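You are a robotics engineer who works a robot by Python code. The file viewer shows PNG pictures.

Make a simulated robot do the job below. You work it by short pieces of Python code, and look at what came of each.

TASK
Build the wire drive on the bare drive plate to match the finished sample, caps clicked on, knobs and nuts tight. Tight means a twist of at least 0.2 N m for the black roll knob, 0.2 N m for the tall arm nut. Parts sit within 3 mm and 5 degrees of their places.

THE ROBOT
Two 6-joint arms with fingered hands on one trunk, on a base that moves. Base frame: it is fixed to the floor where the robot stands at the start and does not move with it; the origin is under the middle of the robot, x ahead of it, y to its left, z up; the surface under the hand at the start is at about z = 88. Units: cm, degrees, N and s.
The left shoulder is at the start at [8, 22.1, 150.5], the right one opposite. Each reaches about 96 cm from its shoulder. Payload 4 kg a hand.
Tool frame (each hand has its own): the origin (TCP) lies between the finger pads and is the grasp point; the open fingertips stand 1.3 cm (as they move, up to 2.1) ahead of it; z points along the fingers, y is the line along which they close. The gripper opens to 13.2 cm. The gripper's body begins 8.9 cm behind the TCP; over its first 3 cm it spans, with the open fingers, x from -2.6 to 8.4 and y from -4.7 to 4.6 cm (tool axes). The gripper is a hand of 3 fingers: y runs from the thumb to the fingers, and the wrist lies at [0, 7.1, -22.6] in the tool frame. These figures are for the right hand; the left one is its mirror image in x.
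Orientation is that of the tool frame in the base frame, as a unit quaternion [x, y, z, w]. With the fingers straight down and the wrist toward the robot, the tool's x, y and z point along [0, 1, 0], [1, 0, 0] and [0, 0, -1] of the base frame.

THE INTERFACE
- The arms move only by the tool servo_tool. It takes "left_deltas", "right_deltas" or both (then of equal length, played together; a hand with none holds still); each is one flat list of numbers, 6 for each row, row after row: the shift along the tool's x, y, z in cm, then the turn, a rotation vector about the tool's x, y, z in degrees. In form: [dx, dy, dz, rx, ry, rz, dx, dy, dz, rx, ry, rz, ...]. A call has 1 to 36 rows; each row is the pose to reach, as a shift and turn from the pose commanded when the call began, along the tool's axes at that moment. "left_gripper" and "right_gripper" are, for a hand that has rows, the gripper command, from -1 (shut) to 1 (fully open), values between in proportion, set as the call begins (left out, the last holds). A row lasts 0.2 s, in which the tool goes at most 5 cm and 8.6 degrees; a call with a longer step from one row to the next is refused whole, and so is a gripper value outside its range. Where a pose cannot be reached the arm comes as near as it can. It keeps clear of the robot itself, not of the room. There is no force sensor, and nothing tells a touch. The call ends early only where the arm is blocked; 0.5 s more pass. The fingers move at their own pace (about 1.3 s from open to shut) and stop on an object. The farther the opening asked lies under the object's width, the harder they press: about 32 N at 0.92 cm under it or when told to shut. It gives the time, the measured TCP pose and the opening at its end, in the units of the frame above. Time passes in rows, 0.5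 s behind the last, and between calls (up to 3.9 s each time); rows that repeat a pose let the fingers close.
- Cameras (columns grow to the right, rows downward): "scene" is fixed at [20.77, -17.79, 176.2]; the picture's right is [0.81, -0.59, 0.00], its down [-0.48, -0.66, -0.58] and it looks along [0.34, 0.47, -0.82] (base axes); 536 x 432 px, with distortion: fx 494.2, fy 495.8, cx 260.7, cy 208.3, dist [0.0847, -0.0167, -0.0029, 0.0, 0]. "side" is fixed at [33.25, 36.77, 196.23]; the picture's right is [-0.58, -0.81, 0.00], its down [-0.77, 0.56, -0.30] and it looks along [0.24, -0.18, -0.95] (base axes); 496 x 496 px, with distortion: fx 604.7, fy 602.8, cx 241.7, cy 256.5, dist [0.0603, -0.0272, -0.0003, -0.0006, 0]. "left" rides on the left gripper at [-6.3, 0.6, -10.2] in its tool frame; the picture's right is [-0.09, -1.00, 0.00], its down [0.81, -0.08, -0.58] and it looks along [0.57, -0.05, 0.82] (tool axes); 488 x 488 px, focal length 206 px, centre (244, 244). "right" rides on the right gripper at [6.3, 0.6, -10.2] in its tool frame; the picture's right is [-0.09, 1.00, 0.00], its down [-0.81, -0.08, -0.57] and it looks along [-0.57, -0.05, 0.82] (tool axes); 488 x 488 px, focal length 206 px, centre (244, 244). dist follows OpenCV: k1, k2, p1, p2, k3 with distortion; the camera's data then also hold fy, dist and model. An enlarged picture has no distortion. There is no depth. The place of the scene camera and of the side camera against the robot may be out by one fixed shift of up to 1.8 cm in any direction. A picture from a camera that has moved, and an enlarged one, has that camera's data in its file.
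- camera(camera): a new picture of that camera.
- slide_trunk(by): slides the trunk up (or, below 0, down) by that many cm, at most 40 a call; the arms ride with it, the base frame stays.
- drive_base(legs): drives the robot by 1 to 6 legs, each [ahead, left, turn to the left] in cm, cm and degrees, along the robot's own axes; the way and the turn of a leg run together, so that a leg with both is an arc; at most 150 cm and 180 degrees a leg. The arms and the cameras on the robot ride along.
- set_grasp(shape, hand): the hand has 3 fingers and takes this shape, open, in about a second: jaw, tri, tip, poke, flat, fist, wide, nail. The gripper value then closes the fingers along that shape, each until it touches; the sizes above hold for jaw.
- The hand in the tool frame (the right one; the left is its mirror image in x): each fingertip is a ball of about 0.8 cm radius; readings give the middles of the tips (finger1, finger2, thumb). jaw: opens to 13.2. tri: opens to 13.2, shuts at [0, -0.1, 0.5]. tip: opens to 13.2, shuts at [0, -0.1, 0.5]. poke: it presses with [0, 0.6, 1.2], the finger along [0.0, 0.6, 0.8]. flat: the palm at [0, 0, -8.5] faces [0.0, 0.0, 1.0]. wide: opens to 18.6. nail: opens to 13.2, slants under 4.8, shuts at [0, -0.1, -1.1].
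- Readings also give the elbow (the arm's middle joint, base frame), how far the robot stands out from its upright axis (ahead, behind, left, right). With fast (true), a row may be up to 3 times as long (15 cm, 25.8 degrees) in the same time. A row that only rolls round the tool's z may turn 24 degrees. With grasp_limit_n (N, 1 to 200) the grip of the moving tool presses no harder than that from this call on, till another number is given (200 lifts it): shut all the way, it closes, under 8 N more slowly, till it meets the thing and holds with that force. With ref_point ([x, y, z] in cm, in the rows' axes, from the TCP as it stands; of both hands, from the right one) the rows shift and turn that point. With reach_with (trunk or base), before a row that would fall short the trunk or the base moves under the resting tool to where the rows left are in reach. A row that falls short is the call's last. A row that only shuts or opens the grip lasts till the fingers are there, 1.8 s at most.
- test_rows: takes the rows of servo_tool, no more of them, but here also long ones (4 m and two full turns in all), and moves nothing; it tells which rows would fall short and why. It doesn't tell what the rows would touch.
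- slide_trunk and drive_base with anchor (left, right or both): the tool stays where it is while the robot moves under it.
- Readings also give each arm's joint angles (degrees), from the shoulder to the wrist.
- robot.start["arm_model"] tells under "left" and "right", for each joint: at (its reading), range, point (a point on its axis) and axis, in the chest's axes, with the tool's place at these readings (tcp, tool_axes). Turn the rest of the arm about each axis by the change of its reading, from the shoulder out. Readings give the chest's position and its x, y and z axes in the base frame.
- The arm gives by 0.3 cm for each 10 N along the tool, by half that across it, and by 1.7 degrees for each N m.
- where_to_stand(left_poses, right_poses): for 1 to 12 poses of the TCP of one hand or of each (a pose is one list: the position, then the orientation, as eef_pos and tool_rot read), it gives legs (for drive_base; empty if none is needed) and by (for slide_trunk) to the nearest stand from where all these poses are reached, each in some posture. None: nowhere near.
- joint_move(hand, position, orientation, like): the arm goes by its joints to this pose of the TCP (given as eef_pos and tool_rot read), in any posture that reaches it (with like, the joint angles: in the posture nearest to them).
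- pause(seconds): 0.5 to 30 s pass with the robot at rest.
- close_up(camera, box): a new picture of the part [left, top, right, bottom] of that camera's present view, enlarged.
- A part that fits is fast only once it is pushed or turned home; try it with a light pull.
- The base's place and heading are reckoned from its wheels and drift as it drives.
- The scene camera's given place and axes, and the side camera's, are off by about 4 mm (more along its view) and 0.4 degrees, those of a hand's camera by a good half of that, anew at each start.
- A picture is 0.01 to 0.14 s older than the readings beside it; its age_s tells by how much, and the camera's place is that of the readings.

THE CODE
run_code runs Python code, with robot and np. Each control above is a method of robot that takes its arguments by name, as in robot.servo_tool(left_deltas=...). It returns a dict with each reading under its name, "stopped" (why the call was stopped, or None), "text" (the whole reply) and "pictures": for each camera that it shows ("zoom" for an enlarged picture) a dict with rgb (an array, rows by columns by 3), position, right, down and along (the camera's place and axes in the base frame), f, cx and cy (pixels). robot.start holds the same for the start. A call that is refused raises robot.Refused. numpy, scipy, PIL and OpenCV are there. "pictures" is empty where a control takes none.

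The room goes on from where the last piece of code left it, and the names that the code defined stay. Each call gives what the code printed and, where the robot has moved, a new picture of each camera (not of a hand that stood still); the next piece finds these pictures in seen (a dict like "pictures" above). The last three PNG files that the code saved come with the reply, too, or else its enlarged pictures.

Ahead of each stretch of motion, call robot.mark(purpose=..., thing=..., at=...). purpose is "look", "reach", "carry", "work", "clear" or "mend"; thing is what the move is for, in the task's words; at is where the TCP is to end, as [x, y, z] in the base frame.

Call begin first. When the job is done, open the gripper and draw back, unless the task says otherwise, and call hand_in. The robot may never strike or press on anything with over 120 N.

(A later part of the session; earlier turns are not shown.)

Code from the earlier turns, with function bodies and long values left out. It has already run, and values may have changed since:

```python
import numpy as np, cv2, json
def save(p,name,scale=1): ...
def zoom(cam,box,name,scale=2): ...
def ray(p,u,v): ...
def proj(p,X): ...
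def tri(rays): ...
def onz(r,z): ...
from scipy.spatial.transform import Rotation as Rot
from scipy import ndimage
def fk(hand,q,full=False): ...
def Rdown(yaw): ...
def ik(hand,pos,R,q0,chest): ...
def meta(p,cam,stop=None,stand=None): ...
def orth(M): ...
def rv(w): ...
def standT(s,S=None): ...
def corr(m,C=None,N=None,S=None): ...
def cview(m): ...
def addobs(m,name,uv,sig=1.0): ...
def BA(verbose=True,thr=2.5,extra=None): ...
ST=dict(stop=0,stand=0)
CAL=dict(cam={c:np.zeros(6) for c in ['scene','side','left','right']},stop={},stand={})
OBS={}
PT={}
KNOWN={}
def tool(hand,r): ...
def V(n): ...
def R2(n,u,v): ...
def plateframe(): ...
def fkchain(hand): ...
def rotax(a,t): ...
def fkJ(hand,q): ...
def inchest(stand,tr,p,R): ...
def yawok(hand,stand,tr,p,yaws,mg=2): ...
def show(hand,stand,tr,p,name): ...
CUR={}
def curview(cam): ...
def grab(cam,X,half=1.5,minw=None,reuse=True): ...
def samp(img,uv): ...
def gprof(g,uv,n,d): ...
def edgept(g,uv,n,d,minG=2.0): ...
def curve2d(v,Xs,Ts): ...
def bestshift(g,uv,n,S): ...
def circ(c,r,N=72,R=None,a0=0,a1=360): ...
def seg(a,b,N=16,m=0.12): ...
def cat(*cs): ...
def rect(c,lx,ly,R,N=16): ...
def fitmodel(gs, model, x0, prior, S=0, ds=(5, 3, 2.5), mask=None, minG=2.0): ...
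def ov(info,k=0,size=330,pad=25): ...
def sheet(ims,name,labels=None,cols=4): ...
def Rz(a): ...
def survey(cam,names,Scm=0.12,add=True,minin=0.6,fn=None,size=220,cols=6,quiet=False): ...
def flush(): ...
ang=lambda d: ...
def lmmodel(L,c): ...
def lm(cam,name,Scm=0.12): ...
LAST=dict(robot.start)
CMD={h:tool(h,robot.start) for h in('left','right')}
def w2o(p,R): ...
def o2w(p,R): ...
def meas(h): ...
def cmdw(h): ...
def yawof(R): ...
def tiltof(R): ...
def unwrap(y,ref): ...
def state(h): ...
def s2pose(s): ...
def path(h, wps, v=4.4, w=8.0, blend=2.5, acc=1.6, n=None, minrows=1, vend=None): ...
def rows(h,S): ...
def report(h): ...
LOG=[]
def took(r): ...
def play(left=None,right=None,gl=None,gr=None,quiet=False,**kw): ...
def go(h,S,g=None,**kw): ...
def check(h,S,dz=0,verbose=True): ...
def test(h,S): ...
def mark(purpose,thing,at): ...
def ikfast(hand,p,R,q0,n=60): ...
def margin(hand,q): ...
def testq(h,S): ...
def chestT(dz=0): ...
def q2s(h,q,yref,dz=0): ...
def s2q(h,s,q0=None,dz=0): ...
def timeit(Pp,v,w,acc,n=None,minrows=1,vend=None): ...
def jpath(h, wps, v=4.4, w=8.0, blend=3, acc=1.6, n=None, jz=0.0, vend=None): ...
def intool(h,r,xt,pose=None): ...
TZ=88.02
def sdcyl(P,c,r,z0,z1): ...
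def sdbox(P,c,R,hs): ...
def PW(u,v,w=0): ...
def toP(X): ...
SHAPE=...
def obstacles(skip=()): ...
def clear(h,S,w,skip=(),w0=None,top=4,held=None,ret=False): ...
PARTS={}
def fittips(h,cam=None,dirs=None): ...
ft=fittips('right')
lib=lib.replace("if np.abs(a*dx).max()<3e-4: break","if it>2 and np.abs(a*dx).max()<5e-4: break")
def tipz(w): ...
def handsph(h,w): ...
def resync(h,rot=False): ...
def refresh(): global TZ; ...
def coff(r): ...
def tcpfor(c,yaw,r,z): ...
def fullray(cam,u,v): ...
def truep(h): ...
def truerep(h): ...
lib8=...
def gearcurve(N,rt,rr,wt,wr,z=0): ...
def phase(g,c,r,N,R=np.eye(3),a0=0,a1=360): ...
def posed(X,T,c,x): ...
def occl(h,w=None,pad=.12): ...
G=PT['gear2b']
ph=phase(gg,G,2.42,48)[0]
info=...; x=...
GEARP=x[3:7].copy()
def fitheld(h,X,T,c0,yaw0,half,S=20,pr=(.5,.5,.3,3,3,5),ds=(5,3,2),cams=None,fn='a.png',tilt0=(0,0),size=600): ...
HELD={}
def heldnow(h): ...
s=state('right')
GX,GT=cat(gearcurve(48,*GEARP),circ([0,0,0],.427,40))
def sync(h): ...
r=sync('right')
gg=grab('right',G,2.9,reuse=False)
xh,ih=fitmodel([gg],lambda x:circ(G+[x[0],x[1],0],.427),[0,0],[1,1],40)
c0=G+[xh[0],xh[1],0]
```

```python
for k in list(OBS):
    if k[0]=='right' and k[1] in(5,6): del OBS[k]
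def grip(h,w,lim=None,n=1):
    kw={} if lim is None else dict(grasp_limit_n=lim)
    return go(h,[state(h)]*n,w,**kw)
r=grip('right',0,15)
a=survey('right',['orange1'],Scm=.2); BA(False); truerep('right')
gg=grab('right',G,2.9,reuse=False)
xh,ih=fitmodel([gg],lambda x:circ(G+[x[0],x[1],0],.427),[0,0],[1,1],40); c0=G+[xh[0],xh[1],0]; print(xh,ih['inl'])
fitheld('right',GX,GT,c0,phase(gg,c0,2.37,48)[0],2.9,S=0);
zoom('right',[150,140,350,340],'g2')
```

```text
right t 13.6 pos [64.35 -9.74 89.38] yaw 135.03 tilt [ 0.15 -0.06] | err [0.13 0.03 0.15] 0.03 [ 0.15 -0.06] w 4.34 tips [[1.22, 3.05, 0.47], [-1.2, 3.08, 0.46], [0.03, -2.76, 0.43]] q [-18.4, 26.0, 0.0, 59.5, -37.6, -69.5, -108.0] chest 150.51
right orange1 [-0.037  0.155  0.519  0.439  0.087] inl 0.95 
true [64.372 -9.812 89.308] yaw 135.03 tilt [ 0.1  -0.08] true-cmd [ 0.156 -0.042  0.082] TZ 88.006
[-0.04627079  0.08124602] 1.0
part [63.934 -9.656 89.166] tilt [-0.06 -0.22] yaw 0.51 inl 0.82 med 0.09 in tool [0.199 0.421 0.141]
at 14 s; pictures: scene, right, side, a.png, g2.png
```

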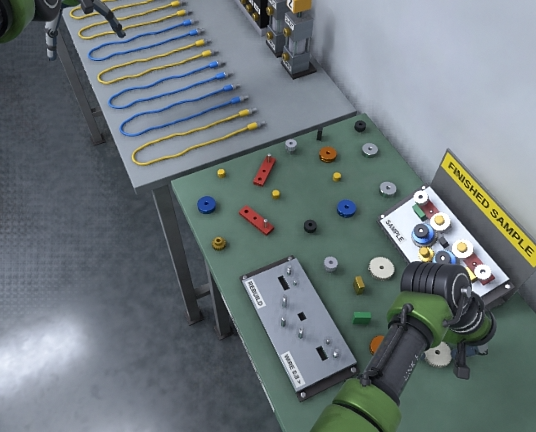

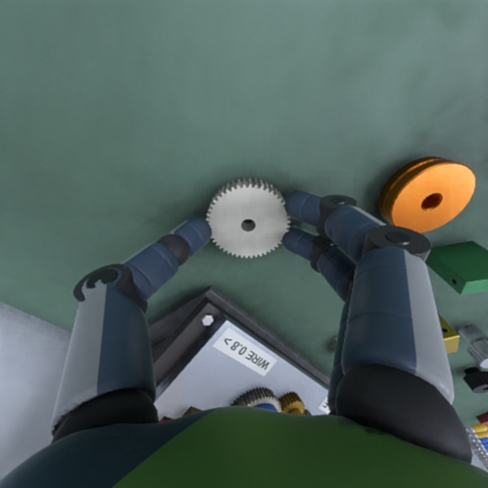

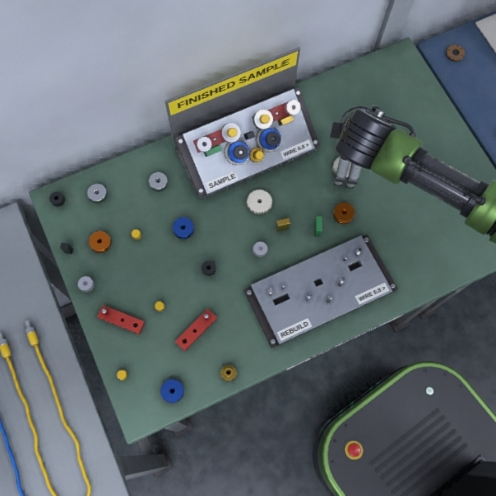

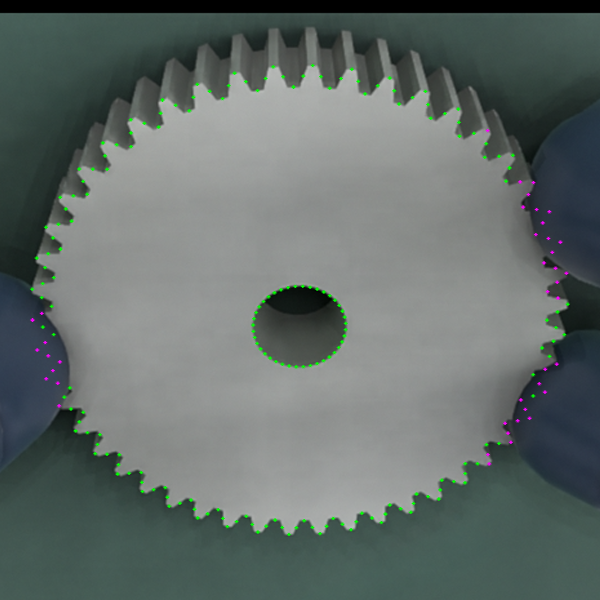

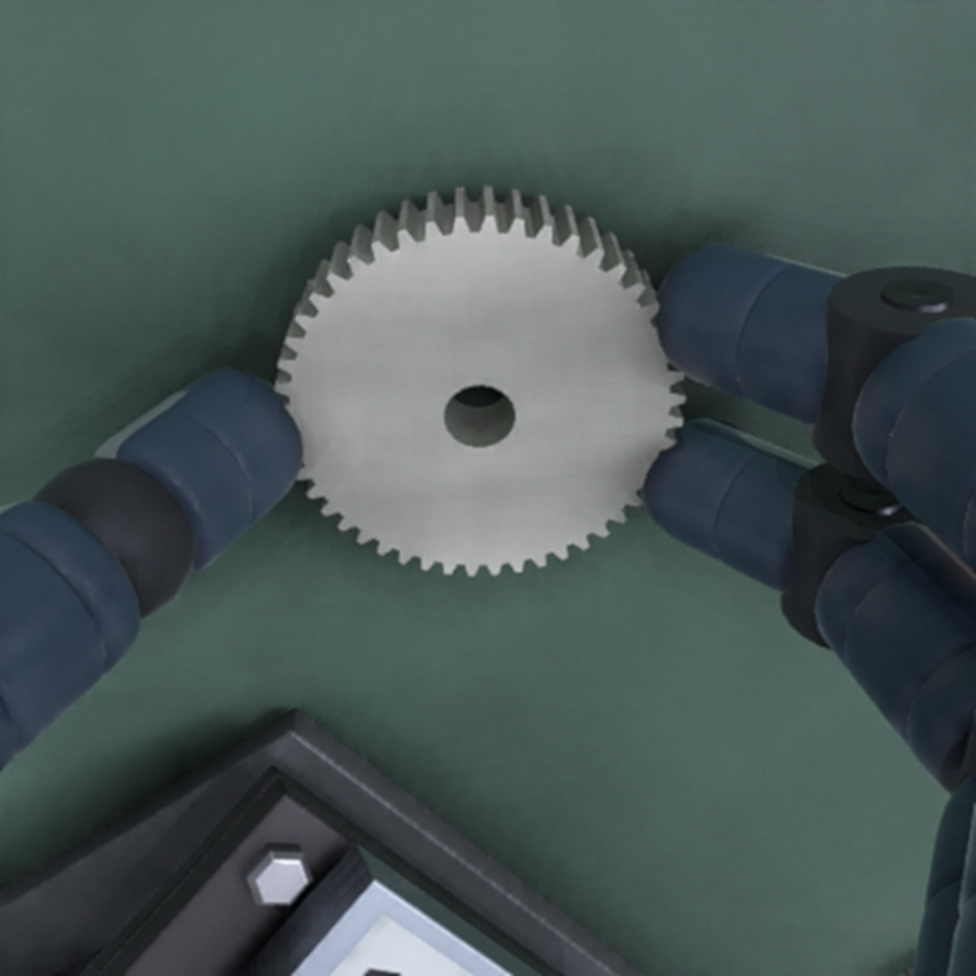

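```python
for k in list(OBS):
    if k[0]=='right' and k[1]==7: del OBS[k]
def tcp_for_part(h,c,yaw,tilt=(0,0)):
    s=np.r_[0,0,0,yaw,tilt]; R=s2pose(s)[1]; s[:3]=np.asarray(c)-R@HELD[h][0]; return s
def hold(S,n=1): return np.vstack([S]+[S[-1:]]*n)
def disc(h,r,th):
    a=HELD[h][0]; return np.array([[a[0]+(r-.4)*np.cos(t),a[1]+(r-.4)*np.sin(t),a[2]+th-.4,.4] for t in np.linspace(0,6.28,16)]+[[a[0],a[1],a[2]+th-.4,.4]])
PARTS['gear2']=None
tg=tcp_for_part('right',PT['shaftR']+[0,0,1.7],160); s=state('right')
S=hold(path('right',[np.r_[s[:2],95.5,137],np.r_[tg[0]+2,tg[1]-2,97.3,158],tg],v=4,acc=1,vend=.35,blend=3))
check('right',S); clear('right',S[3:],4.4,held=disc('right',2.5,1)); testq('right',S)
mark('carry','white gear',tg-[0,0,4.6,0,0,0])
r=go('right',S)
PL=['slotG','slotK','slotB','shaftL','shaftP','studL','studR','pinL','pinR']
a=survey('right',PL+['green','brass','orange1','nut1'],Scm=.25,fn='b.png',add=False)
```

```text
rows 17 ikerr 0.01 margin 29.9 qmin [ -44.    9.    0.   58.  -38.  -85. -121.] qmax [ -19.   27.    0.   95.  -35.  -70. -108.] qend [ -44.    9.    0.   93.  -36.  -83. -118.]
clear [(0.26, 'shaftR', (12, 69)), (1.82, 'shaftP', (12, 29)), (3.21, 'studR', (4, 14)), (3.23, 'pinR', (12, 44))]
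every row is in reach
right t 17.2 pos [45.98  6.03 95.06] yaw 160.05 tilt [0.25 0.04] | err [-0.02  0.03  0.06] 0.05 [0.25 0.04] w 4.02 tips [[1.22, 3.05, 0.47], [-1.2, 3.08, 0.46], [0.03, -2.41, 0.33]] q [-44.1, 8.0, 0.0, 94.6, -35.4, -83.6, -117.8] chest 150.51
right slotG [   0.005    0.38     3.12     1.184 -100.78 ] inl 1.00 
right slotK [   0.      0.      1.48    1.17 -100.82] inl 0.00 REJ
right slotB [  -0.047    0.204    2.493    1.187 -100.832] inl 1.00 
right shaftL [-0.017  0.402  0.299  0.406  0.106] inl 0.61 
right shaftP [-0.069  0.302  0.244  0.395  0.147] inl 0.44 REJ
right studL [0.06  0.477 0.304 0.403 0.1  ] inl 0.60 
right studR [-0.028  0.178  0.301  0.425  0.103] inl 0.68 
right pinL [0.006 0.365 0.163 0.302 0.146] inl 0.72 
right pinR [-0.048  0.216  0.176  0.301  0.146] inl 0.86 
right green [  0.024   0.195   3.004   1.089 -36.776] inl 1.00 
right brass [  -0.428   -0.026    2.38     1.079 -112.158] inl 0.14 REJ
right orange1 [0.002 0.156 0.518 0.439 0.093] inl 0.93 
right nut1 [0.1   0.327 0.433] inl 1.00
at 17 s; pictures: scene, right, side, b.png
```

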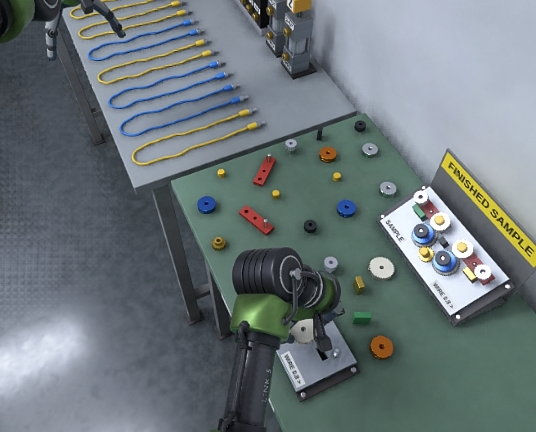

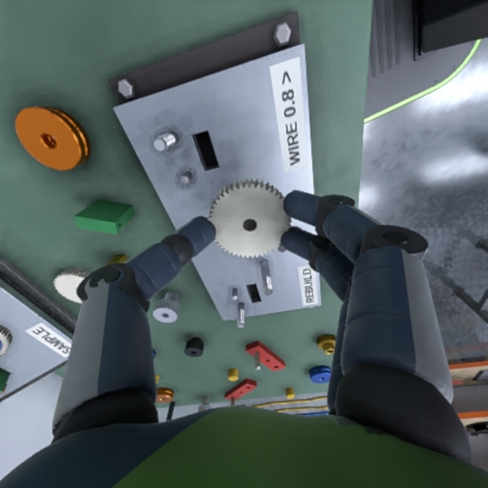

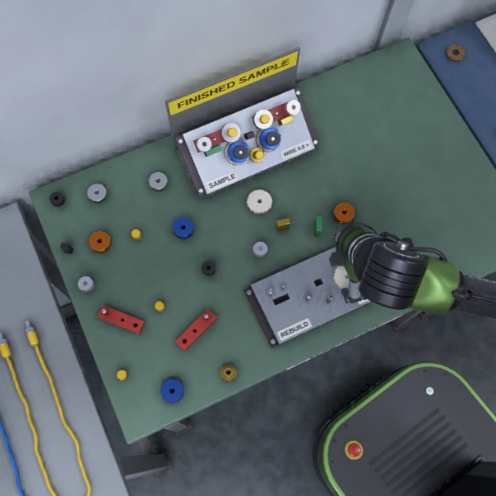

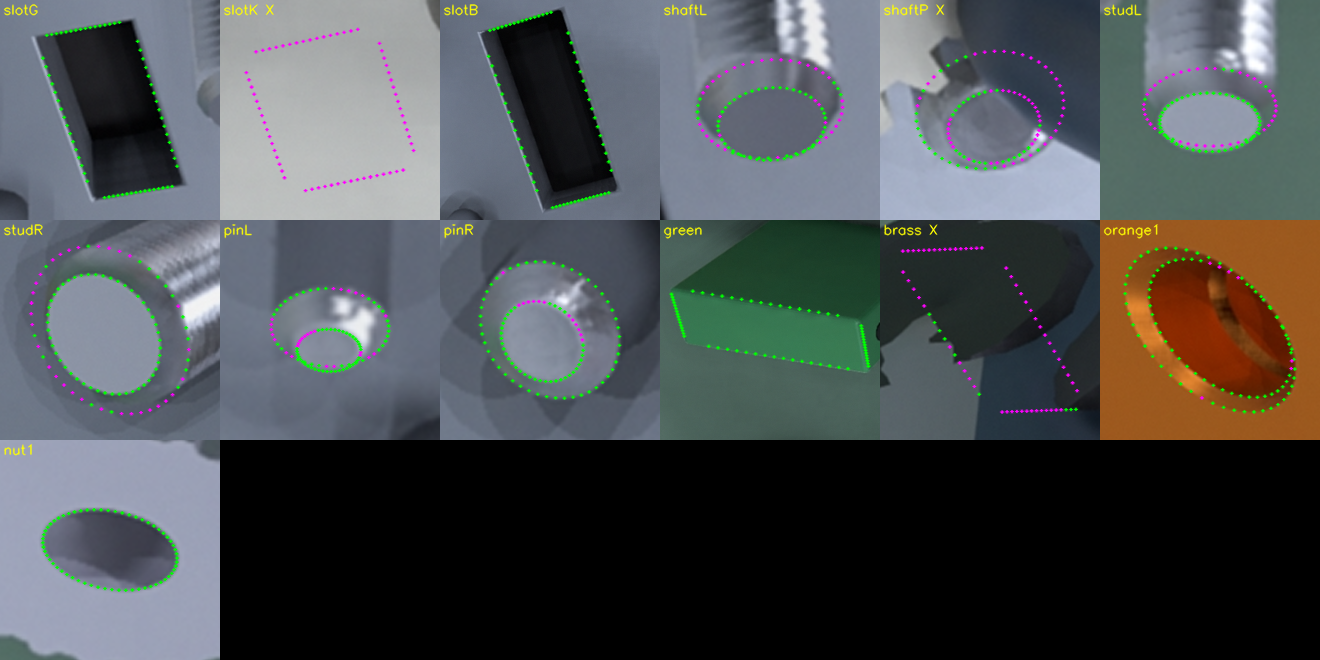

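```python
print(PT['shaftR'],PT['slotK'],PT['gear2b'],tg,HELD['right'][0],CAL['cam']['right'])
for n in ['slotG','slotB','shaftL','studL','studR','pinL','pinR','green','orange1','nut1']:
    i=a[n]; addobs(i['g'],n,i['uv'],max(0.4,0.008*i['ppc'])/i['inl']**2)
BA(); refresh(); truerep('right')
c0,t0,y0=heldnow('right')
gg=grab('right',c0,3.0,reuse=False)
xh,ih=fitmodel([gg],lambda x:circ(c0+[x[0],x[1],0],.427),[0,0],[1,1],40); c0=c0+[xh[0],xh[1],0]; print(xh,ih['inl'])
fitheld('right',GX,GT,c0,phase(gg,c0,2.37,48)[0],2.9,S=0);
print(PT['shaftR'])
```

```text
[45.75047745  6.50682734 93.62899642] [48.35700888  9.36844153 89.6280326 ] [64.0124478  -9.6913037  89.10186788] [ 46   6  95 160   0   0] [0.19919559 0.42055763 0.14106381] [ 0.18192803  0.1156397   0.00112766 -0.00122646 -0.00042959 -0.00377254]
scene [-1.297 -0.868  0.143] [ 0.257 -0.15  -0.187] sd [0.141 0.11  0.116] [0.054 0.075 0.057]
side [-0.822  0.77  -1.092] [0.136 0.061 0.086] sd [0.191 0.212 0.159] [0.103 0.09  0.067]
left [-0.126  0.074 -0.072] [-0.006 -0.126 -0.122] sd [0.149 0.158 0.163] [0.193 0.175 0.182]
right [0.192 0.085 0.057] [ 0.036 -0.05  -0.192] sd [0.041 0.054 0.08 ] [0.1   0.086 0.074]
('right', 8) [ 0.038 -0.091 -0.095] [-0.103 -0.024 -0.006]
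rms 0.31 n 129
true [46.023  5.92  94.956] yaw 160.04 tilt [0.15 0.01] true-cmd [ 0.023 -0.08  -0.044] TZ 87.956
[-0.16693691  0.01513428] 1.0
part [45.427  5.976 94.657] tilt [-0.08 -0.58] yaw 2.39 inl 0.71 med 0.11 in tool [0.152 0.58  0.299]
[45.70547925  6.580851   93.56927604]
at 17 s; pictures: a.png
```

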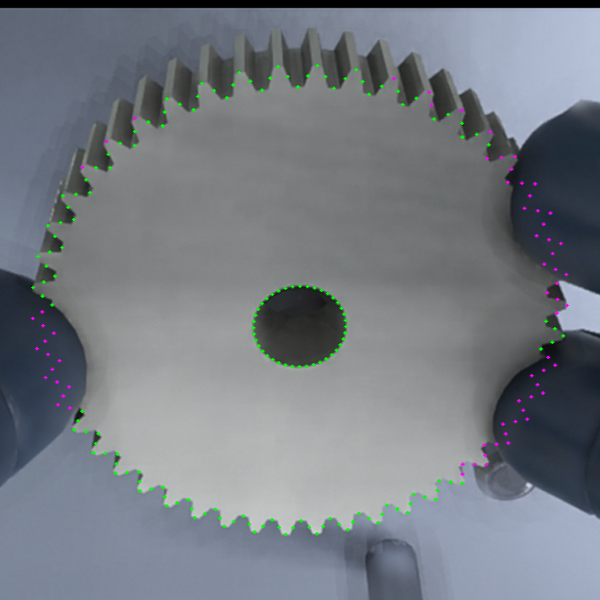

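```python
def tcp_for_part(h,c,yaw,tilt=(0,0)):
    s=np.r_[0.,0.,0.,yaw,tilt]; R=s2pose(s)[1]; s[:3]=np.asarray(c)-R@HELD[h][0]; return s
def nudge(h,d,dyaw=0,dtilt=(0,0)):
    # new commanded state such that the held part shifts by d and turns about its own origin
    s=state(h); R0=s2pose(s)[1]; t=s.copy(); t[3]+=dyaw; t[4:]+=dtilt; R1=s2pose(t)[1]; a=HELD[h][0] if h in HELD else np.zeros(3)
    t[:3]+=np.asarray(d)+R0@a-R1@a; return t
def locate(h,names,Scm=.15,fn=None,minin=.55,quiet=True):
    a=survey(h,names,Scm=Scm,fn=fn,minin=minin,quiet=quiet); BA(False); refresh()
    v=cview(curview(h)); bad=[]
    for n,i in a.items():
        e=np.linalg.norm(proj(cview(i['g']),PT[n])[0]-i['uv'])/i['ppc']
        if e>.03: bad.append((n,round(e,3)))
    print('seen',list(a),'bad',bad); return truerep(h)
def gearnow(h):
    c0,t0,y0=heldnow(h); gg=grab(h,c0,3.0,reuse=False)
    xh,ih=fitmodel([gg],lambda x:circ(c0+[x[0],x[1],0],.427),[0,0],[1,1],30); c0=c0+[xh[0],xh[1],0]
    return fitheld(h,GX,GT,c0,phase(gg,c0,2.37,48)[0],2.9,S=0)
c,t,y=heldnow('right'); d=PT['shaftR']+[0,0,1.25]-c
tg=nudge('right',d,0,-t*.7); s=state('right')
S=hold(path('right',[np.r_[s[:2]+.3*d[:2],s[2]+.2,s[3:]],tg],v=.4,acc=.3,vend=.15,blend=.2),1); print(S.round(2))
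r=go('right',S)
PLR=['slotG','slotB','shaftL','studL','studR','pinL','pinR','green','orange1','nut1']
locate('right',PLR); c,t,y,i=gearnow('right'); print('off',(c-PT['shaftR']).round(3))
```

```text
[[ 46.05   6.11  95.12 160.     0.     0.  ]
 [ 46.15   6.33  95.18 160.     0.02   0.15]
 [ 46.24   6.51  95.17 160.     0.04   0.31]
 [ 46.28   6.6   95.16 160.     0.06   0.4 ]
 [ 46.28   6.6   95.16 160.     0.06   0.4 ]]
right t 18.3 pos [46.24  6.58 95.24] yaw 160.05 tilt [0.41 0.01] | err [-0.04 -0.02  0.08] 0.05 [ 0.36 -0.39] w 4.02 tips [[1.22, 3.05, 0.47], [-1.2, 3.08, 0.46], [0.03, -2.41, 0.33]] q [-44.4, 9.1, 0.0, 93.5, -35.5, -83.7, -117.5] chest 150.51
seen ['slotG', 'slotB', 'shaftL', 'studL', 'studR', 'pinL', 'pinR', 'green', 'orange1', 'nut1'] bad []
true [46.269  6.587 95.248] yaw 159.95 tilt [0.37 0.  ] true-cmd [-0.012 -0.018  0.09 ] TZ 87.958
part [45.732  6.637 94.799] tilt [-0.13 -0.47] yaw 2.43 inl 0.70 med 0.15 in tool [0.14  0.521 0.45 ]
off [0.028 0.064 1.226]
at 18 s; pictures: scene, right, side, a.png
```

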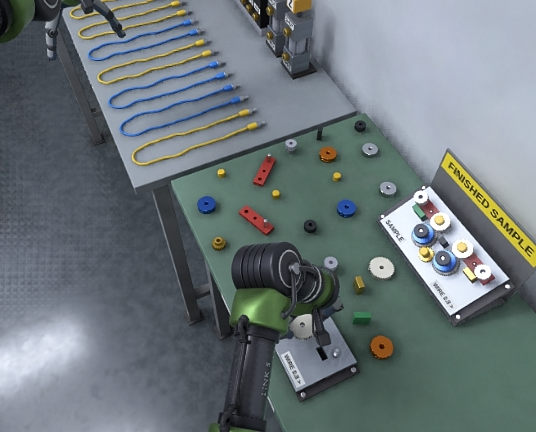

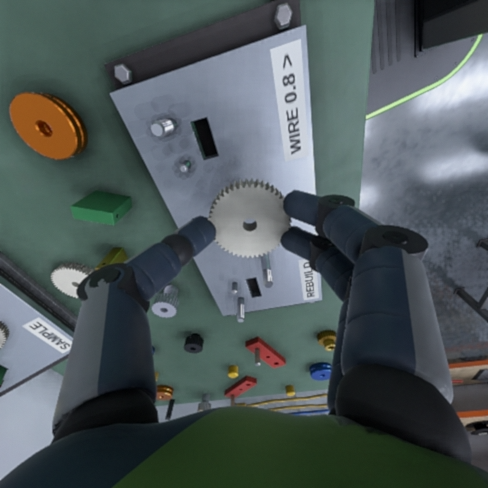

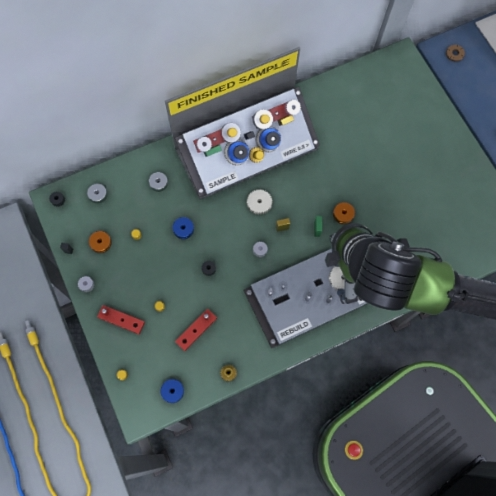

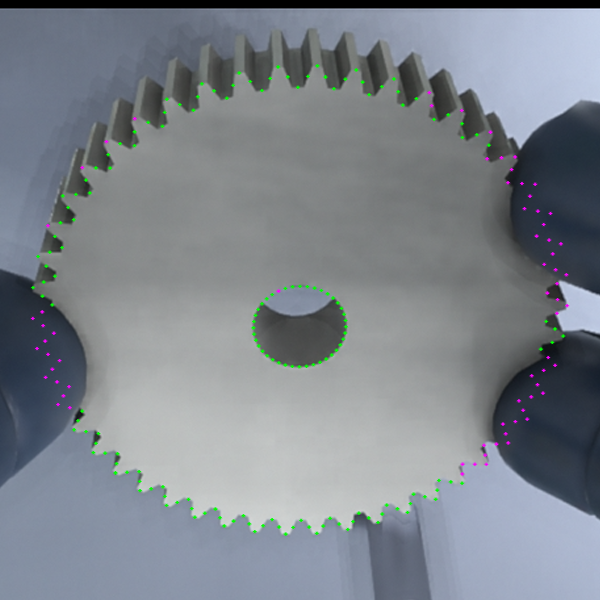

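```python
m=curview('right'); p,R=tool('right',LAST); print(R.T@(m['position']-p),CAL['cam']['right'],CAL['stop'][('right',ST['stop'])])
for e in LOG:
    ms=[o['m'] for o in OBS.values() if o['m']['cam']=='right' and o['m']['stop']==e[1]]
    if ms: print(e[1],(e[3][1].T@(ms[0]['position']-e[3][0])).round(3),len(ms),CAL['stop'][('right',e[1])][:3].round(3),np.degrees(CAL['stop'][('right',e[1])][3:]).round(2))
v=cview(m); print('gear in cam',((c-v['position'])@np.stack([v['right'],v['down'],v['along']],1)).round(3))
gg=i['gs'][0]; print(gg['f'],gg['cx'],gg['cy'],gg['position'],m['position'])
```

```text
[  6.28937406   0.56993136 -10.08102436] [ 0.1889737   0.09020207  0.05496877  0.00083986 -0.0011327  -0.00313437] [ 0.01869264  0.01953046  0.01277926 -0.00083191 -0.00009168 -0.00166667]
1 [  6.518   0.375 -10.27 ] 8 [ 0.057  0.102 -0.058] [ 0.05 -0.06  0.06]
2 [  6.22    0.607 -10.178] 1 [-0.052 -0.016 -0.01 ] [-0.    0.02 -0.01]
3 [  6.478   0.45  -10.076] 2 [0.022 0.105 0.084] [ 0.07 -0.01  0.01]
4 [  6.117   0.457 -10.116] 2 [-0.074 -0.057  0.051] [-0.    0.04  0.02]
8 [  6.318   0.629 -10.224] 10 [ 0.035 -0.104 -0.101] [-0.08 -0.03  0.03]
9 [  6.289   0.57  -10.081] 10 [0.019 0.02  0.013] [-0.05 -0.01 -0.1 ]
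gear in cam [ 0.348 -1.099 12.087]
996.9 217.4 333.4 [ 43.56   0.79 105.28] [ 43.56   0.79 105.28]
at 18 s; pictures: none, as the robot has not moved
```

```python
MOUNT={}
Rm=[];
for e in LOG:
    ms=[o['m'] for o in OBS.values() if o['m']['cam']=='right' and o['m']['stop']==e[1]]
    if ms: Rm.append(e[3][1].T@ms[0]['R'])
for h in('right','left'):
    p,R=tool(h,robot.start); m0=meta(robot.start['pictures'][h],h); Rm0=R.T@m0['R']; print(h,(R.T@(m0['position']-p)).round(3)); MOUNT[h]=Rm0
print([np.degrees(Rot.from_matrix(a.T@Rm[0]).as_rotvec()).round(2) for a in Rm+[MOUNT['right']]])
RR=orth(np.mean(Rm+[MOUNT['right']],0)); print(RR.round(4)); print(MOUNT['left'].round(4))
MOUNT={'right':(np.array([6.31,.57,-10.18]),RR),'left':(np.array([-6.31,.57,-10.18]),np.diag([-1,1,1.])@RR@np.diag([-1,1,1.]))}
def meta(p,cam,stop=None,stand=None):
    m=dict(cam=cam,stop=ST['stop'] if stop is None else stop,stand=ST['stand'] if stand is None else stand,position=np.array(p['position'],float),
        R=orth(np.stack([p['right'],p['down'],p['along']],1)),f=p['f'],cx=p['cx'],cy=p['cy'])
    if cam in MOUNT and stop is None:
        q,R=tool(cam,LAST); m['position']=(m['position']+q+R@MOUNT[cam][0])/2; m['R']=orth(m['R']+R@MOUNT[cam][1])
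    return m
for o in OBS.values():
    m=o['m']; e=[e for e in LOG if e[1]==m['stop'] and e[0]==m['cam']]
    if e and not m.get('avg'): q,R=e[0][3]; m['position']=(m['position']+q+R@MOUNT['right'][0])/2; m['R']=orth(m['R']+R@MOUNT['right'][1]); m['avg']=1
def truep(h):
    m=curview(h); pos=m['position']; R=m['R']; n=CAL['stop'].get((h,ST['stop']))
    if n is not None: pos=pos+n[:3]; R=rv(n[3:])@R
    Rt=R@MOUNT[h][1].T; return o2w(pos-Rt@MOUNT[h][0],Rt)
lib=lib.replace("if o['m']['cam'] in('left','right')}); si=","if o['m']['cam'] in('left','right') and o['m']['stop']>=0}); si=")
lib=lib.replace("def meta(p,cam,stop=None,stand=None):","def meta_old(p,cam,stop=None,stand=None):"); exec(lib)
def addtip(h,name,g,uv,t,sig=.06):
    m=dict(cam=h,stop=-1,stand=0,position=MOUNT[h][0],R=MOUNT[h][1],f=g['f'],cx=g['cx'],cy=g['cy']); KNOWN[name]=(np.array(t,float),sig); addobs(m,name,uv,2); PT.pop(name,None)
for j,(g_,c_,uv) in enumerate(ft):
    del OBS[('right',1,'tipR%d'%j)]; addtip('right','tipR%d'%j,g_,uv,[[1.2,3.78,.5],[-1.2,3.78,.5],[0,-3.96,.38]][j])
CUR.clear(); SIGP=.06; SIGR=.07
locate('right',PLR); BA(); c,t,y,i=gearnow('right'); print('off',(c-PT['shaftR']).round(3))
d=PT['shaftR']-c; t1=nudge('right',[d[0],d[1],-.05]); t2=nudge('right',[d[0],d[1],d[2]+.35])
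S=hold(path('right',[t1,t2],v=.25,acc=.2,vend=.2,blend=.05),1); print(S.round(2))
r=go('right',S)
locate('right',PLR); c,t,y,i=gearnow('right'); print('off',(c-PT['shaftR']).round(3))
```

```text
right [  6.343   0.732 -10.1  ]
left [ -6.287   0.599 -10.214]
[array([0., 0., 0.]), array([ 0.08, -0.04,  0.08]), array([ 0.03,  0.19, -0.  ]), array([0.01, 0.08, 0.02]), array([-0.02,  0.08,  0.02]), array([-0.1 ,  0.05,  0.17]), array([-0.13, -0.02,  0.08])]
[[-0.0926 -0.8148 -0.5724]
 [ 0.9957 -0.0759 -0.0531]
 [-0.0002 -0.5748  0.8183]]
[[-0.0963  0.8137  0.5733]
 [-0.9953 -0.0794 -0.0545]
 [ 0.0012 -0.5759  0.8175]]
seen ['slotG', 'slotB', 'shaftL', 'studL', 'studR', 'pinL', 'pinR', 'green', 'orange1', 'nut1'] bad []
true [46.254  6.598 95.156] yaw 160.06 tilt [ 0.3 -0. ] true-cmd [-0.027 -0.006 -0.002] TZ 87.986
scene [-1.201 -0.851  0.2  ] [ 0.253 -0.184 -0.179] sd [0.13  0.106 0.11 ] [0.053 0.071 0.055]
side [-0.822  0.666 -0.998] [0.097 0.081 0.072] sd [0.186 0.203 0.152] [0.1   0.088 0.063]
left [-0.124  0.069 -0.069] [-0.003 -0.123 -0.117] sd [0.149 0.158 0.163] [0.193 0.174 0.181]
right [0.138 0.093 0.049] [ 0.099 -0.048 -0.172] sd [0.032 0.038 0.065] [0.083 0.075 0.065]
('right', 8) [-0.007 -0.099 -0.068] [-0.041 -0.013  0.011]
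('right', 9) [ 0.009  0.027 -0.024] [-0.058  0.004 -0.043]
rms 0.31 n 139
part [45.755  6.615 94.811] tilt [-0.08 -0.43] yaw 2.43 inl 0.72 med 0.16 in tool [0.157 0.474 0.344]
off [0.036 0.071 1.214]
[[ 46.25   6.53  95.06 160.     0.06   0.4 ]
 [ 46.25   6.53  94.85 160.     0.06   0.4 ]
 [ 46.25   6.53  94.64 160.     0.06   0.4 ]
 [ 46.25   6.53  94.44 160.     0.06   0.4 ]
 [ 46.25   6.53  94.29 160.     0.06   0.4 ]
 [ 46.25   6.53  94.29 160.     0.06   0.4 ]]
right t 19.6 pos [46.14  6.51 94.33] yaw 160.05 tilt [0.41 0.01] | err [-0.11 -0.02  0.04] 0.05 [ 0.36 -0.39] w 4.02 tips [[1.22, 3.05, 0.47], [-1.19, 2.97, 0.49], [-0.02, -2.46, 0.41]] q [-44.4, 8.8, 0.0, 92.4, -35.5, -82.6, -116.8] chest 150.51
seen ['slotG', 'slotB', 'shaftL', 'studL', 'studR', 'pinL', 'pinR', 'green', 'orange1', 'nut1'] bad []
true [46.203  6.491 94.331] yaw 160.03 tilt [ 0.31 -0.  ] true-cmd [-0.042 -0.042  0.037] TZ 87.985
part [45.74   6.498 93.968] tilt [ 0.02 -0.  ] yaw 2.40 inl 0.72 med 0.11 in tool [0.154 0.437 0.363]
off [ 0.025 -0.041  0.369]
at 20 s; pictures: scene, right, side, a.png
```

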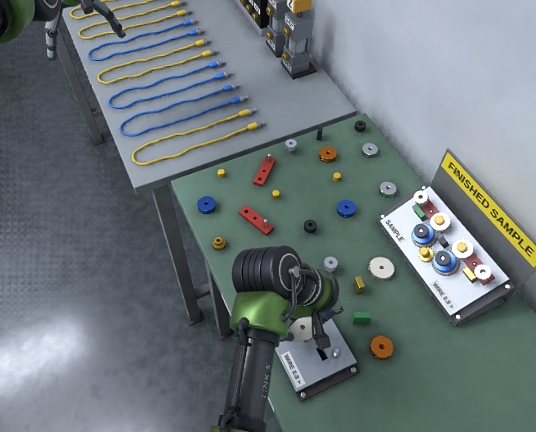

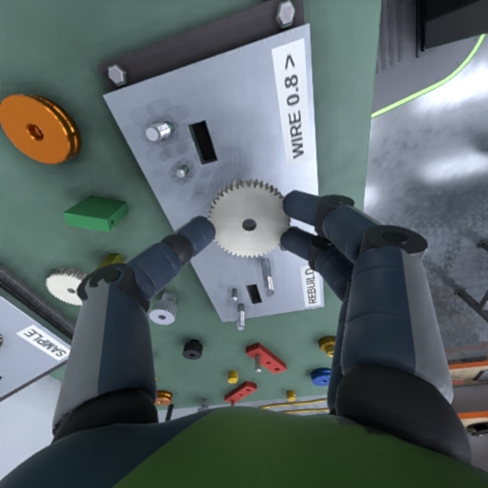

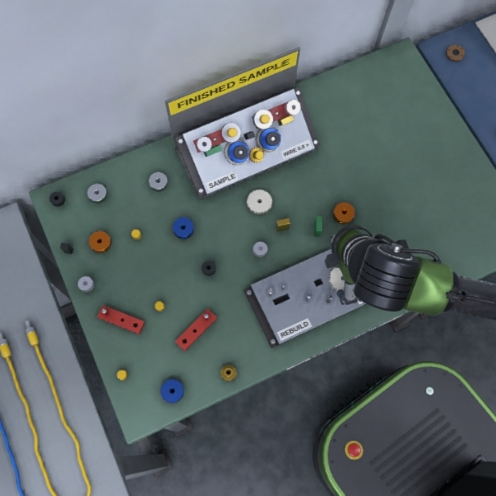

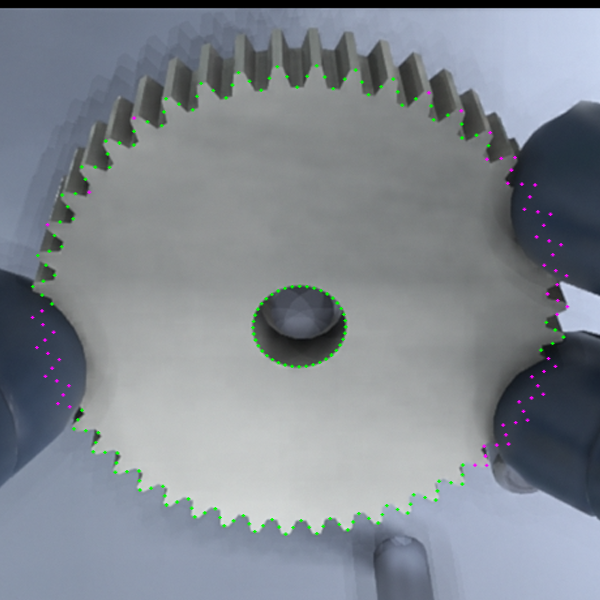

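```python
d=np.r_[(PT['shaftR']-c)[:2]*.7,PT['slotK'][2]+1.03-c[2]]; tg=nudge('right',d)
clear('right',[tg],4.3); clear('right',[tg],5.6)
S=hold(path('right',[tg],v=.7,acc=.4,vend=.15),1); print(S[:,2].round(2))
r=go('right',S)
locate('right',PLR); c,t,y,i=gearnow('right'); print('off',(c-PT['shaftR']).round(3),'w',toP(c)[2])
```

```text
clear [(0.07, 'plate', (0, 44)), (0.37, 'shaftP', (0, 29)), (1.47, 'pinR', (0, 42)), (1.47, 'shaftR', (0, 14))]
clear [(0.06, 'plate', (0, 44)), (0.54, 'shaftP', (0, 29)), (1.45, 'pinR', (0, 43)), (1.65, 'table', (0, 44))]
[94.02 93.44 92.81 92.19 91.69 91.32 91.06 90.93 90.93]
right t 21.4 pos [46.19  6.59 91.09] yaw 160.05 tilt [0.19 0.13] | err [-0.04  0.03  0.16] 0.05 [ 0.13 -0.27] w 3.97 tips [[1.22, 3.05, 0.47], [-1.19, 2.97, 0.49], [-0.02, -2.46, 0.41]] q [-44.5, 8.8, 0.0, 86.9, -36.1, -78.4, -113.6] chest 150.51
seen ['slotG', 'slotB', 'studL', 'studR', 'pinL', 'pinR', 'green'] bad []
true [46.18   6.575 90.997] yaw 160.05 tilt [0.16 0.14] true-cmd [-0.047  0.013  0.065] TZ 87.984
part [45.724  6.563 90.639] tilt [-0.11  0.19] yaw 2.31 inl 0.61 med 0.17 in tool [0.168 0.424 0.359]
off [ 0.006  0.022 -2.958] w 1.0646831358447741
at 21 s; pictures: scene, right, side, a.png
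```

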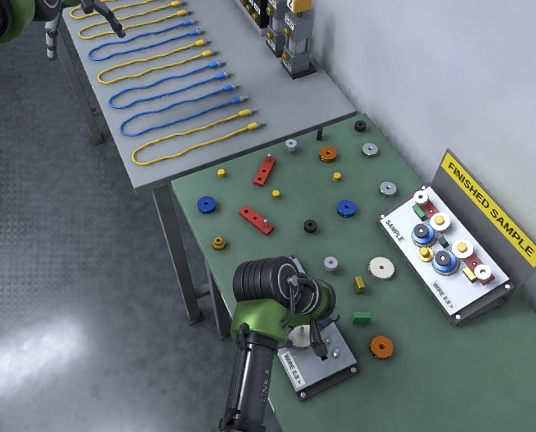

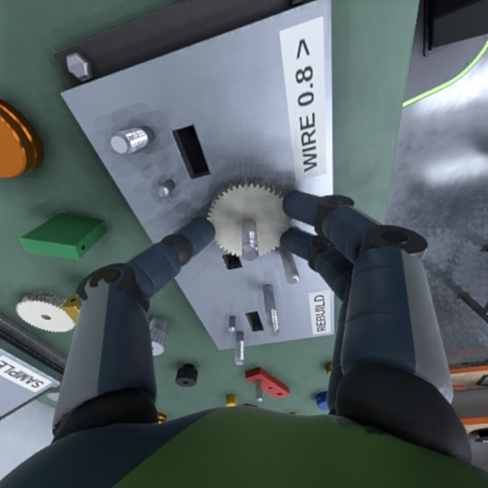

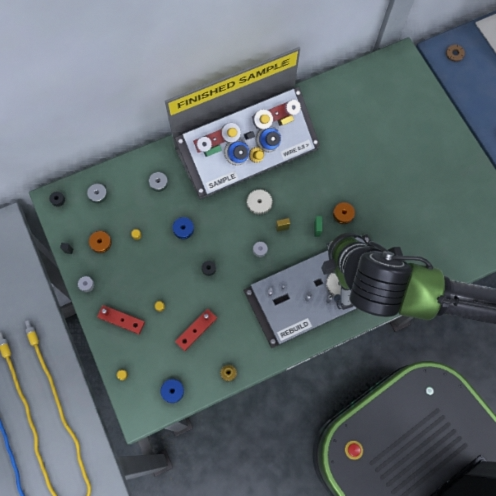

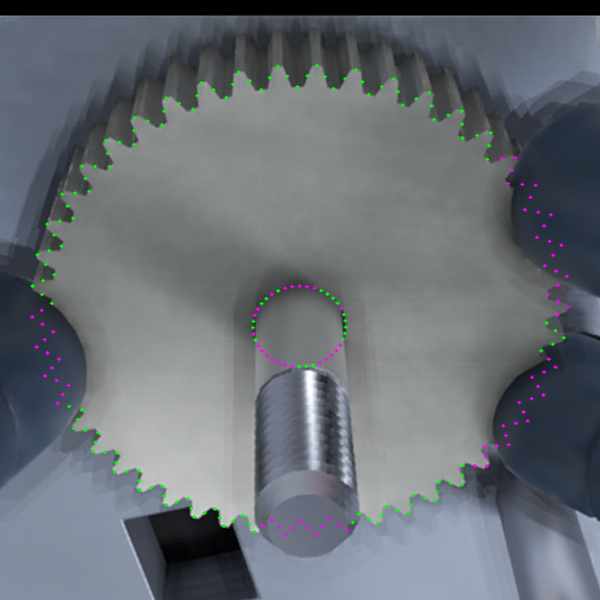

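```python
PARTS['gear2']=dict(c=np.r_[PT['shaftR'][:2],PT['slotK'][2]]); SHAPE['gear']=[(2.46,0,1)]; HELD.pop('right')
def slide(by,**kw):
    r=robot.slide_trunk(by=by,**kw); z0=LAST['chest position'][2]; took(r); dz=LAST['chest position'][2]-z0
    for h in CMD:
        if kw.get('anchor') not in(h,'both'): CMD[h]=(CMD[h][0]+np.array(LAST['chest axes'][2])*by,CMD[h][1])
    print('chest dz',round(dz,2)); report('right'); report('left'); return r
s=state('right'); Pn=PT['pinion']; tg=tcpfor(Pn,186,1.45,TZ+3.3+8)
S=np.vstack([[s]*3,path('right',[np.r_[s[:2],97.5,161],tg],v=4,acc=1,vend=.8,blend=3)])
check('right',S); clear('right',S,5.4,skip=['plate','gear2']); testq('right',S)
check('right',[np.r_[tg[:2],TZ+1.3,186,0,0]],dz=-8)
mark('reach','brass pinion',np.r_[tg[:2],TZ+1.3])
r=go('right',S,5.4)
r=slide(-8)
```

```text
rows 16 ikerr 0.01 margin 29.5 qmin [ -61.   10.    0.   52.  -36.  -86. -121.] qmax [ -44.   40.    0.   94.  -34.  -70. -114.] qend [ -61.   40.    0.   52.  -34.  -70. -120.]
clear [(0.5, 'shaftP', (0, 29)), (1.44, 'pinR', (0, 43)), (1.65, 'table', (0, 44)), (1.99, 'shaftR', (4, 14))]
every row is in reach
rows 1 ikerr 0.01 margin 25.4 qmin [ -61.   41.    0.   47.  -35.  -67. -117.] qmax [ -61.   41.    0.   47.  -35.  -67. -117.] qend [ -61.   41.    0.   47.  -35.  -67. -117.]
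right t 25.9 pos [44.78 32.22 99.24] yaw 186.00 tilt [-0.08 -0.09] | err [-0.04 -0.11 -0.04] 0.00 [-0.08 -0.09] w 5.45 tips [[1.23, 3.4, 0.56], [-1.18, 3.49, 0.48], [-0.02, -3.66, 0.36]] q [-61.1, 38.8, 0.0, 54.7, -34.0, -71.3, -120.2] chest 150.67
chest dz -8.11
right t 27.5 pos [44.84 32.26 91.48] yaw 186.00 tilt [ 0.09 -0.08] | err [ 0.04 -0.04  0.2 ] 0.00 [ 0.09 -0.08] w 5.45 tips [[1.23, 3.4, 0.56], [-1.18, 3.49, 0.48], [-0.02, -3.66, 0.36]] q [-61.1, 38.9, 0.0, 54.9, -34.0, -71.4, -120.3] chest 142.56
left t 27.5 pos [ 43.19  78.31 102.29] yaw -0.16 tilt [-0.16  0.16] | err [ 0.06 -0.04 -0.01] 0.00 [0. 0.] w 13.19 tips [[-1.25, 7.41, 0.49], [1.14, 7.45, 0.5], [-0.09, -7.46, 0.34]] q [53.1, 69.8, 0.0, 13.4, -32.5, -106.9, -56.1] chest 142.56
at 28 s; pictures: scene, right, left, side
```

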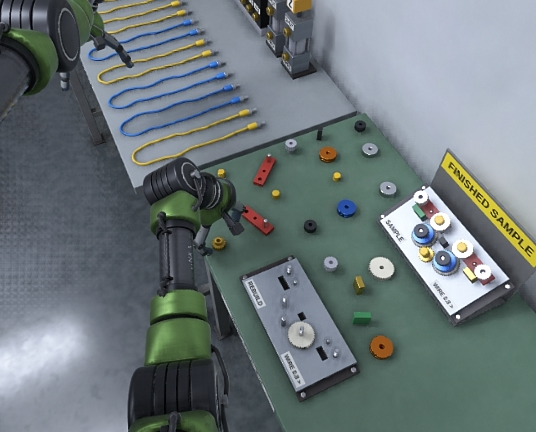

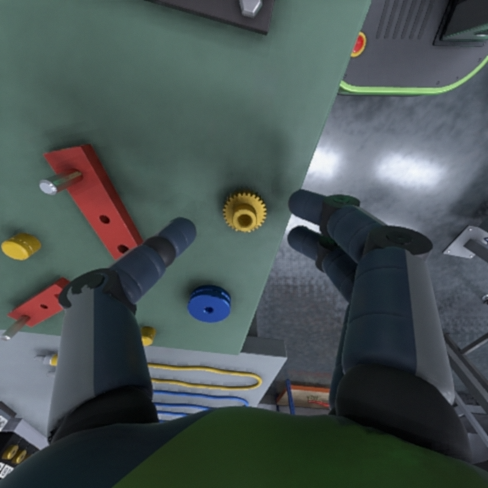

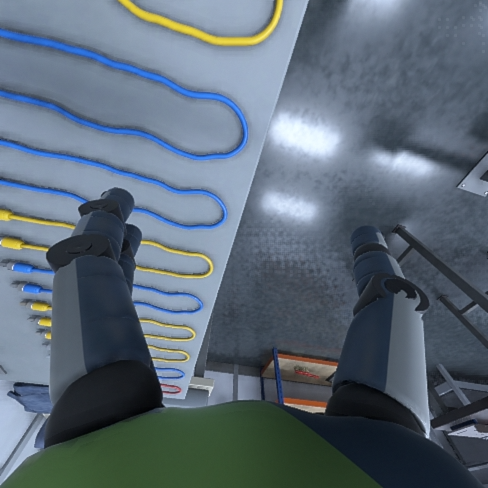

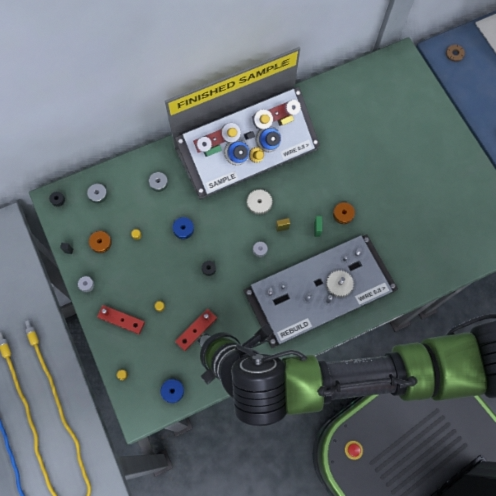

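```python
locate('right',['pinion','blue2','arm1h1','arm1h2','arm1pin','cap2','arm2h1','arm2h2','arm2pin'],Scm=.25,fn='b.png')
Pn=PT['pinion']; print(Pn); c1=Pn-[0,0,1.0]; gg=grab('right',c1,1.9,reuse=False)
print([(N,round(phase(gg,c1,1.35,N)[1],1)) for N in range(25,32)])
def hubmask(c,r=.85):
    def m(g,v,X):
        d=X-v['position']; ok=np.ones(len(X),bool)
        for z in np.linspace(c[2]-1,c[2],6):
            q=v['position']+d*((z-v['position'][2])/d[:,2])[:,None]; ok&=~((np.hypot(*(q[:,:2]-c[:2]).T)<r)&(X[:,2]<z-.05))
        return ok
    return m
ph=phase(gg,c1,1.35,28)[0]
x,info=fitmodel([gg],lambda x:posed(*gearcurve(28,*x[3:7]),c1,np.r_[x[:2],0,0,0,x[2]]),[0,0,ph,1.45,1.27,.042,.1],[.1,.1,1,.1,.1,.05,.05],0,(4,3,2,2),mask=hubmask(Pn))
print(x.round(3),info['inl'],info['med']); PINP=x[3:7].copy(); im1=ov(info,0,600)
cR=np.r_[PT['shaftR'][:2],PT['slotK'][2]+1]; gs=[grab(c_,cR,3,reuse=False) for c_ in('side','scene')]
ph=phase(gs[0],cR,2.37,48)[0]
x,info=fitmodel(gs,lambda x:posed(*gearcurve(48,*(GEARP*x[4])),cR,np.r_[x[:3],0,0,x[3]]),[0,0,0,ph,1],[.1,.1,.1,1,.02],0,(2,2,1.5)); print(x.round(3),info['inl'])
GR=dict(c=cR+x[:3],ph=x[3]); sheet([im1,ov(info,0,600)],'a.png')
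```

```text
seen ['pinion', 'blue2', 'arm1h1', 'arm1h2', 'arm1pin', 'cap2', 'arm2h1'] bad []
true [44.817 32.213 91.391] yaw 185.96 tilt [-0.03 -0.11] true-cmd [ 0.018 -0.089  0.107] TZ 87.981
[44.66813874 32.31155633 90.00158735]
[(25, np.float64(1.1)), (26, np.float64(4.5)), (27, np.float64(5.3)), (28, np.float64(18.9)), (29, np.float64(4.7)), (30, np.float64(3.1)), (31, np.float64(0.6))]
[ 0.    -0.002  1.902  1.463  1.283  0.043  0.101] 0.8660714285714286 0.088561256951193
[ 0.039 -0.     0.012  0.699  1.007] 1.0
at 28 s; pictures: b.png, a.png
```

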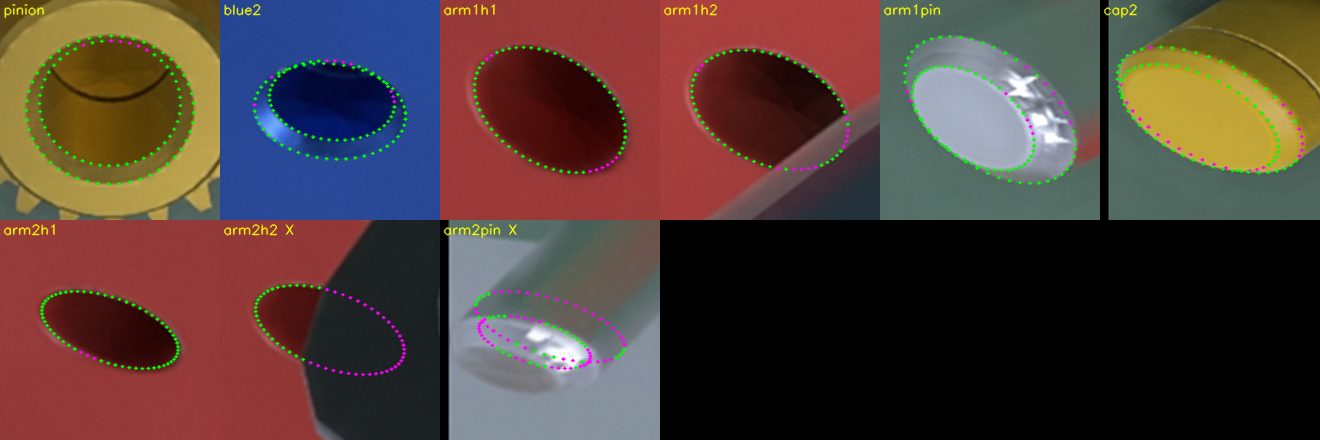

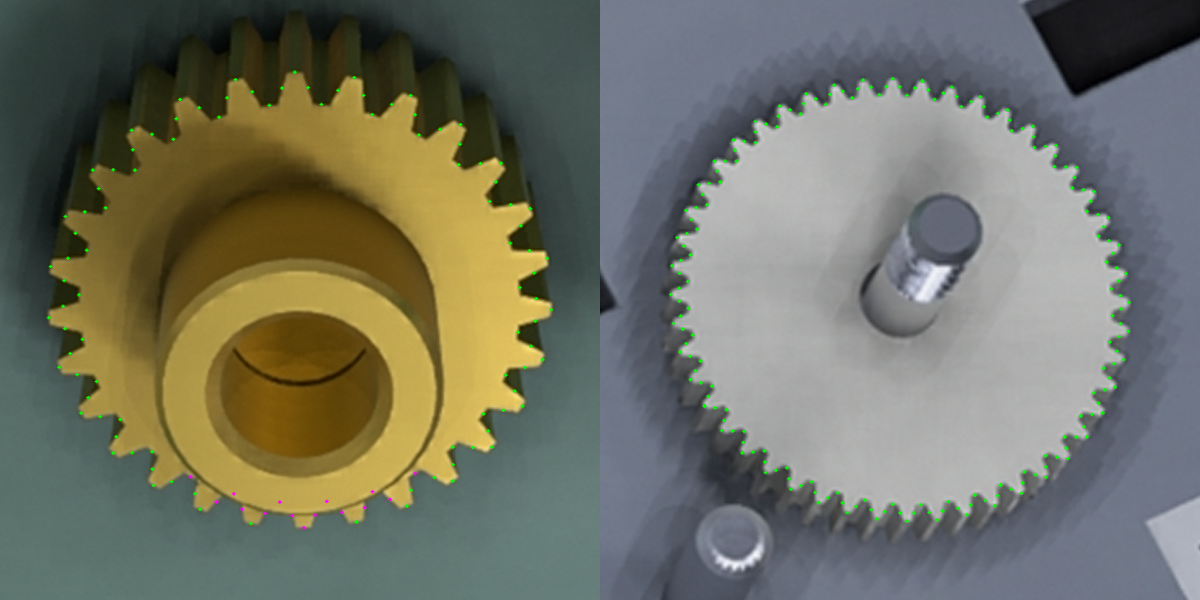

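```python
GEARP=GEARP*1.006; GX,GT=cat(gearcurve(48,*GEARP),circ([0,0,0],.427,40))
for k in [('right',ST['stop'],'arm1h2')]: OBS.pop(k,None)
def descend(h,tgt,gain=.8,v=.6,vend=.15,via=None):
    p,R=truep(h); s=state(h); t=s.copy(); t[:4]=tgt[:4]; t[:3]-=gain*(p-s[:3])
    return path(h,([np.r_[t[:2],via,t[3:]]] if via else [])+[t],v=v,acc=.4,vend=vend,blend=.3)
tg=np.r_[Pn[:2]-.3*Rdown(186)[:2,1],TZ+1.30,186]
S=descend('right',tg); print(S.round(2)); clear('right',S,5.45)
r=go('right',S)
r=grip('right',0,15,n=1)
```

```text
[[ 44.82  32.32  91.   186.     0.     0.  ]
 [ 44.86  32.35  90.47 186.     0.     0.  ]
 [ 44.9   32.37  89.97 186.     0.     0.  ]
 [ 44.92  32.39  89.59 186.     0.     0.  ]
 [ 44.94  32.41  89.33 186.     0.     0.  ]
 [ 44.95  32.41  89.2  186.     0.     0.  ]]
clear [(-0.09, 'table', (5, 14)), (1.1, 'pinion', (5, 14)), (2.81, 'arm1', (5, 39)), (6.4, 'blue2', (5, 42))]
right t 29.0 pos [45.   32.41 89.42] yaw 186.00 tilt [ 0.09 -0.08] | err [ 0.05 -0.    0.22] 0.00 [ 0.09 -0.08] w 5.45 tips [[1.19, 3.46, 0.46], [-1.18, 3.49, 0.48], [-0.02, -3.66, 0.36]] q [-61.0, 39.9, 0.0, 49.8, -34.7, -68.0, -118.0] chest 142.56
right t 30.1 pos [44.98 32.45 89.41] yaw 186.00 tilt [-0.09  0.08] | err [0.03 0.04 0.21] 0.00 [-0.09  0.08] w 3.31 tips [[1.19, 2.78, 0.52], [-1.17, 2.4, 0.51], [0.01, -2.34, 0.35]] q [-61.0, 40.0, 0.0, 49.5, -34.6, -67.9, -117.9] chest 142.55
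at 30 s; pictures: scene, right, side
```

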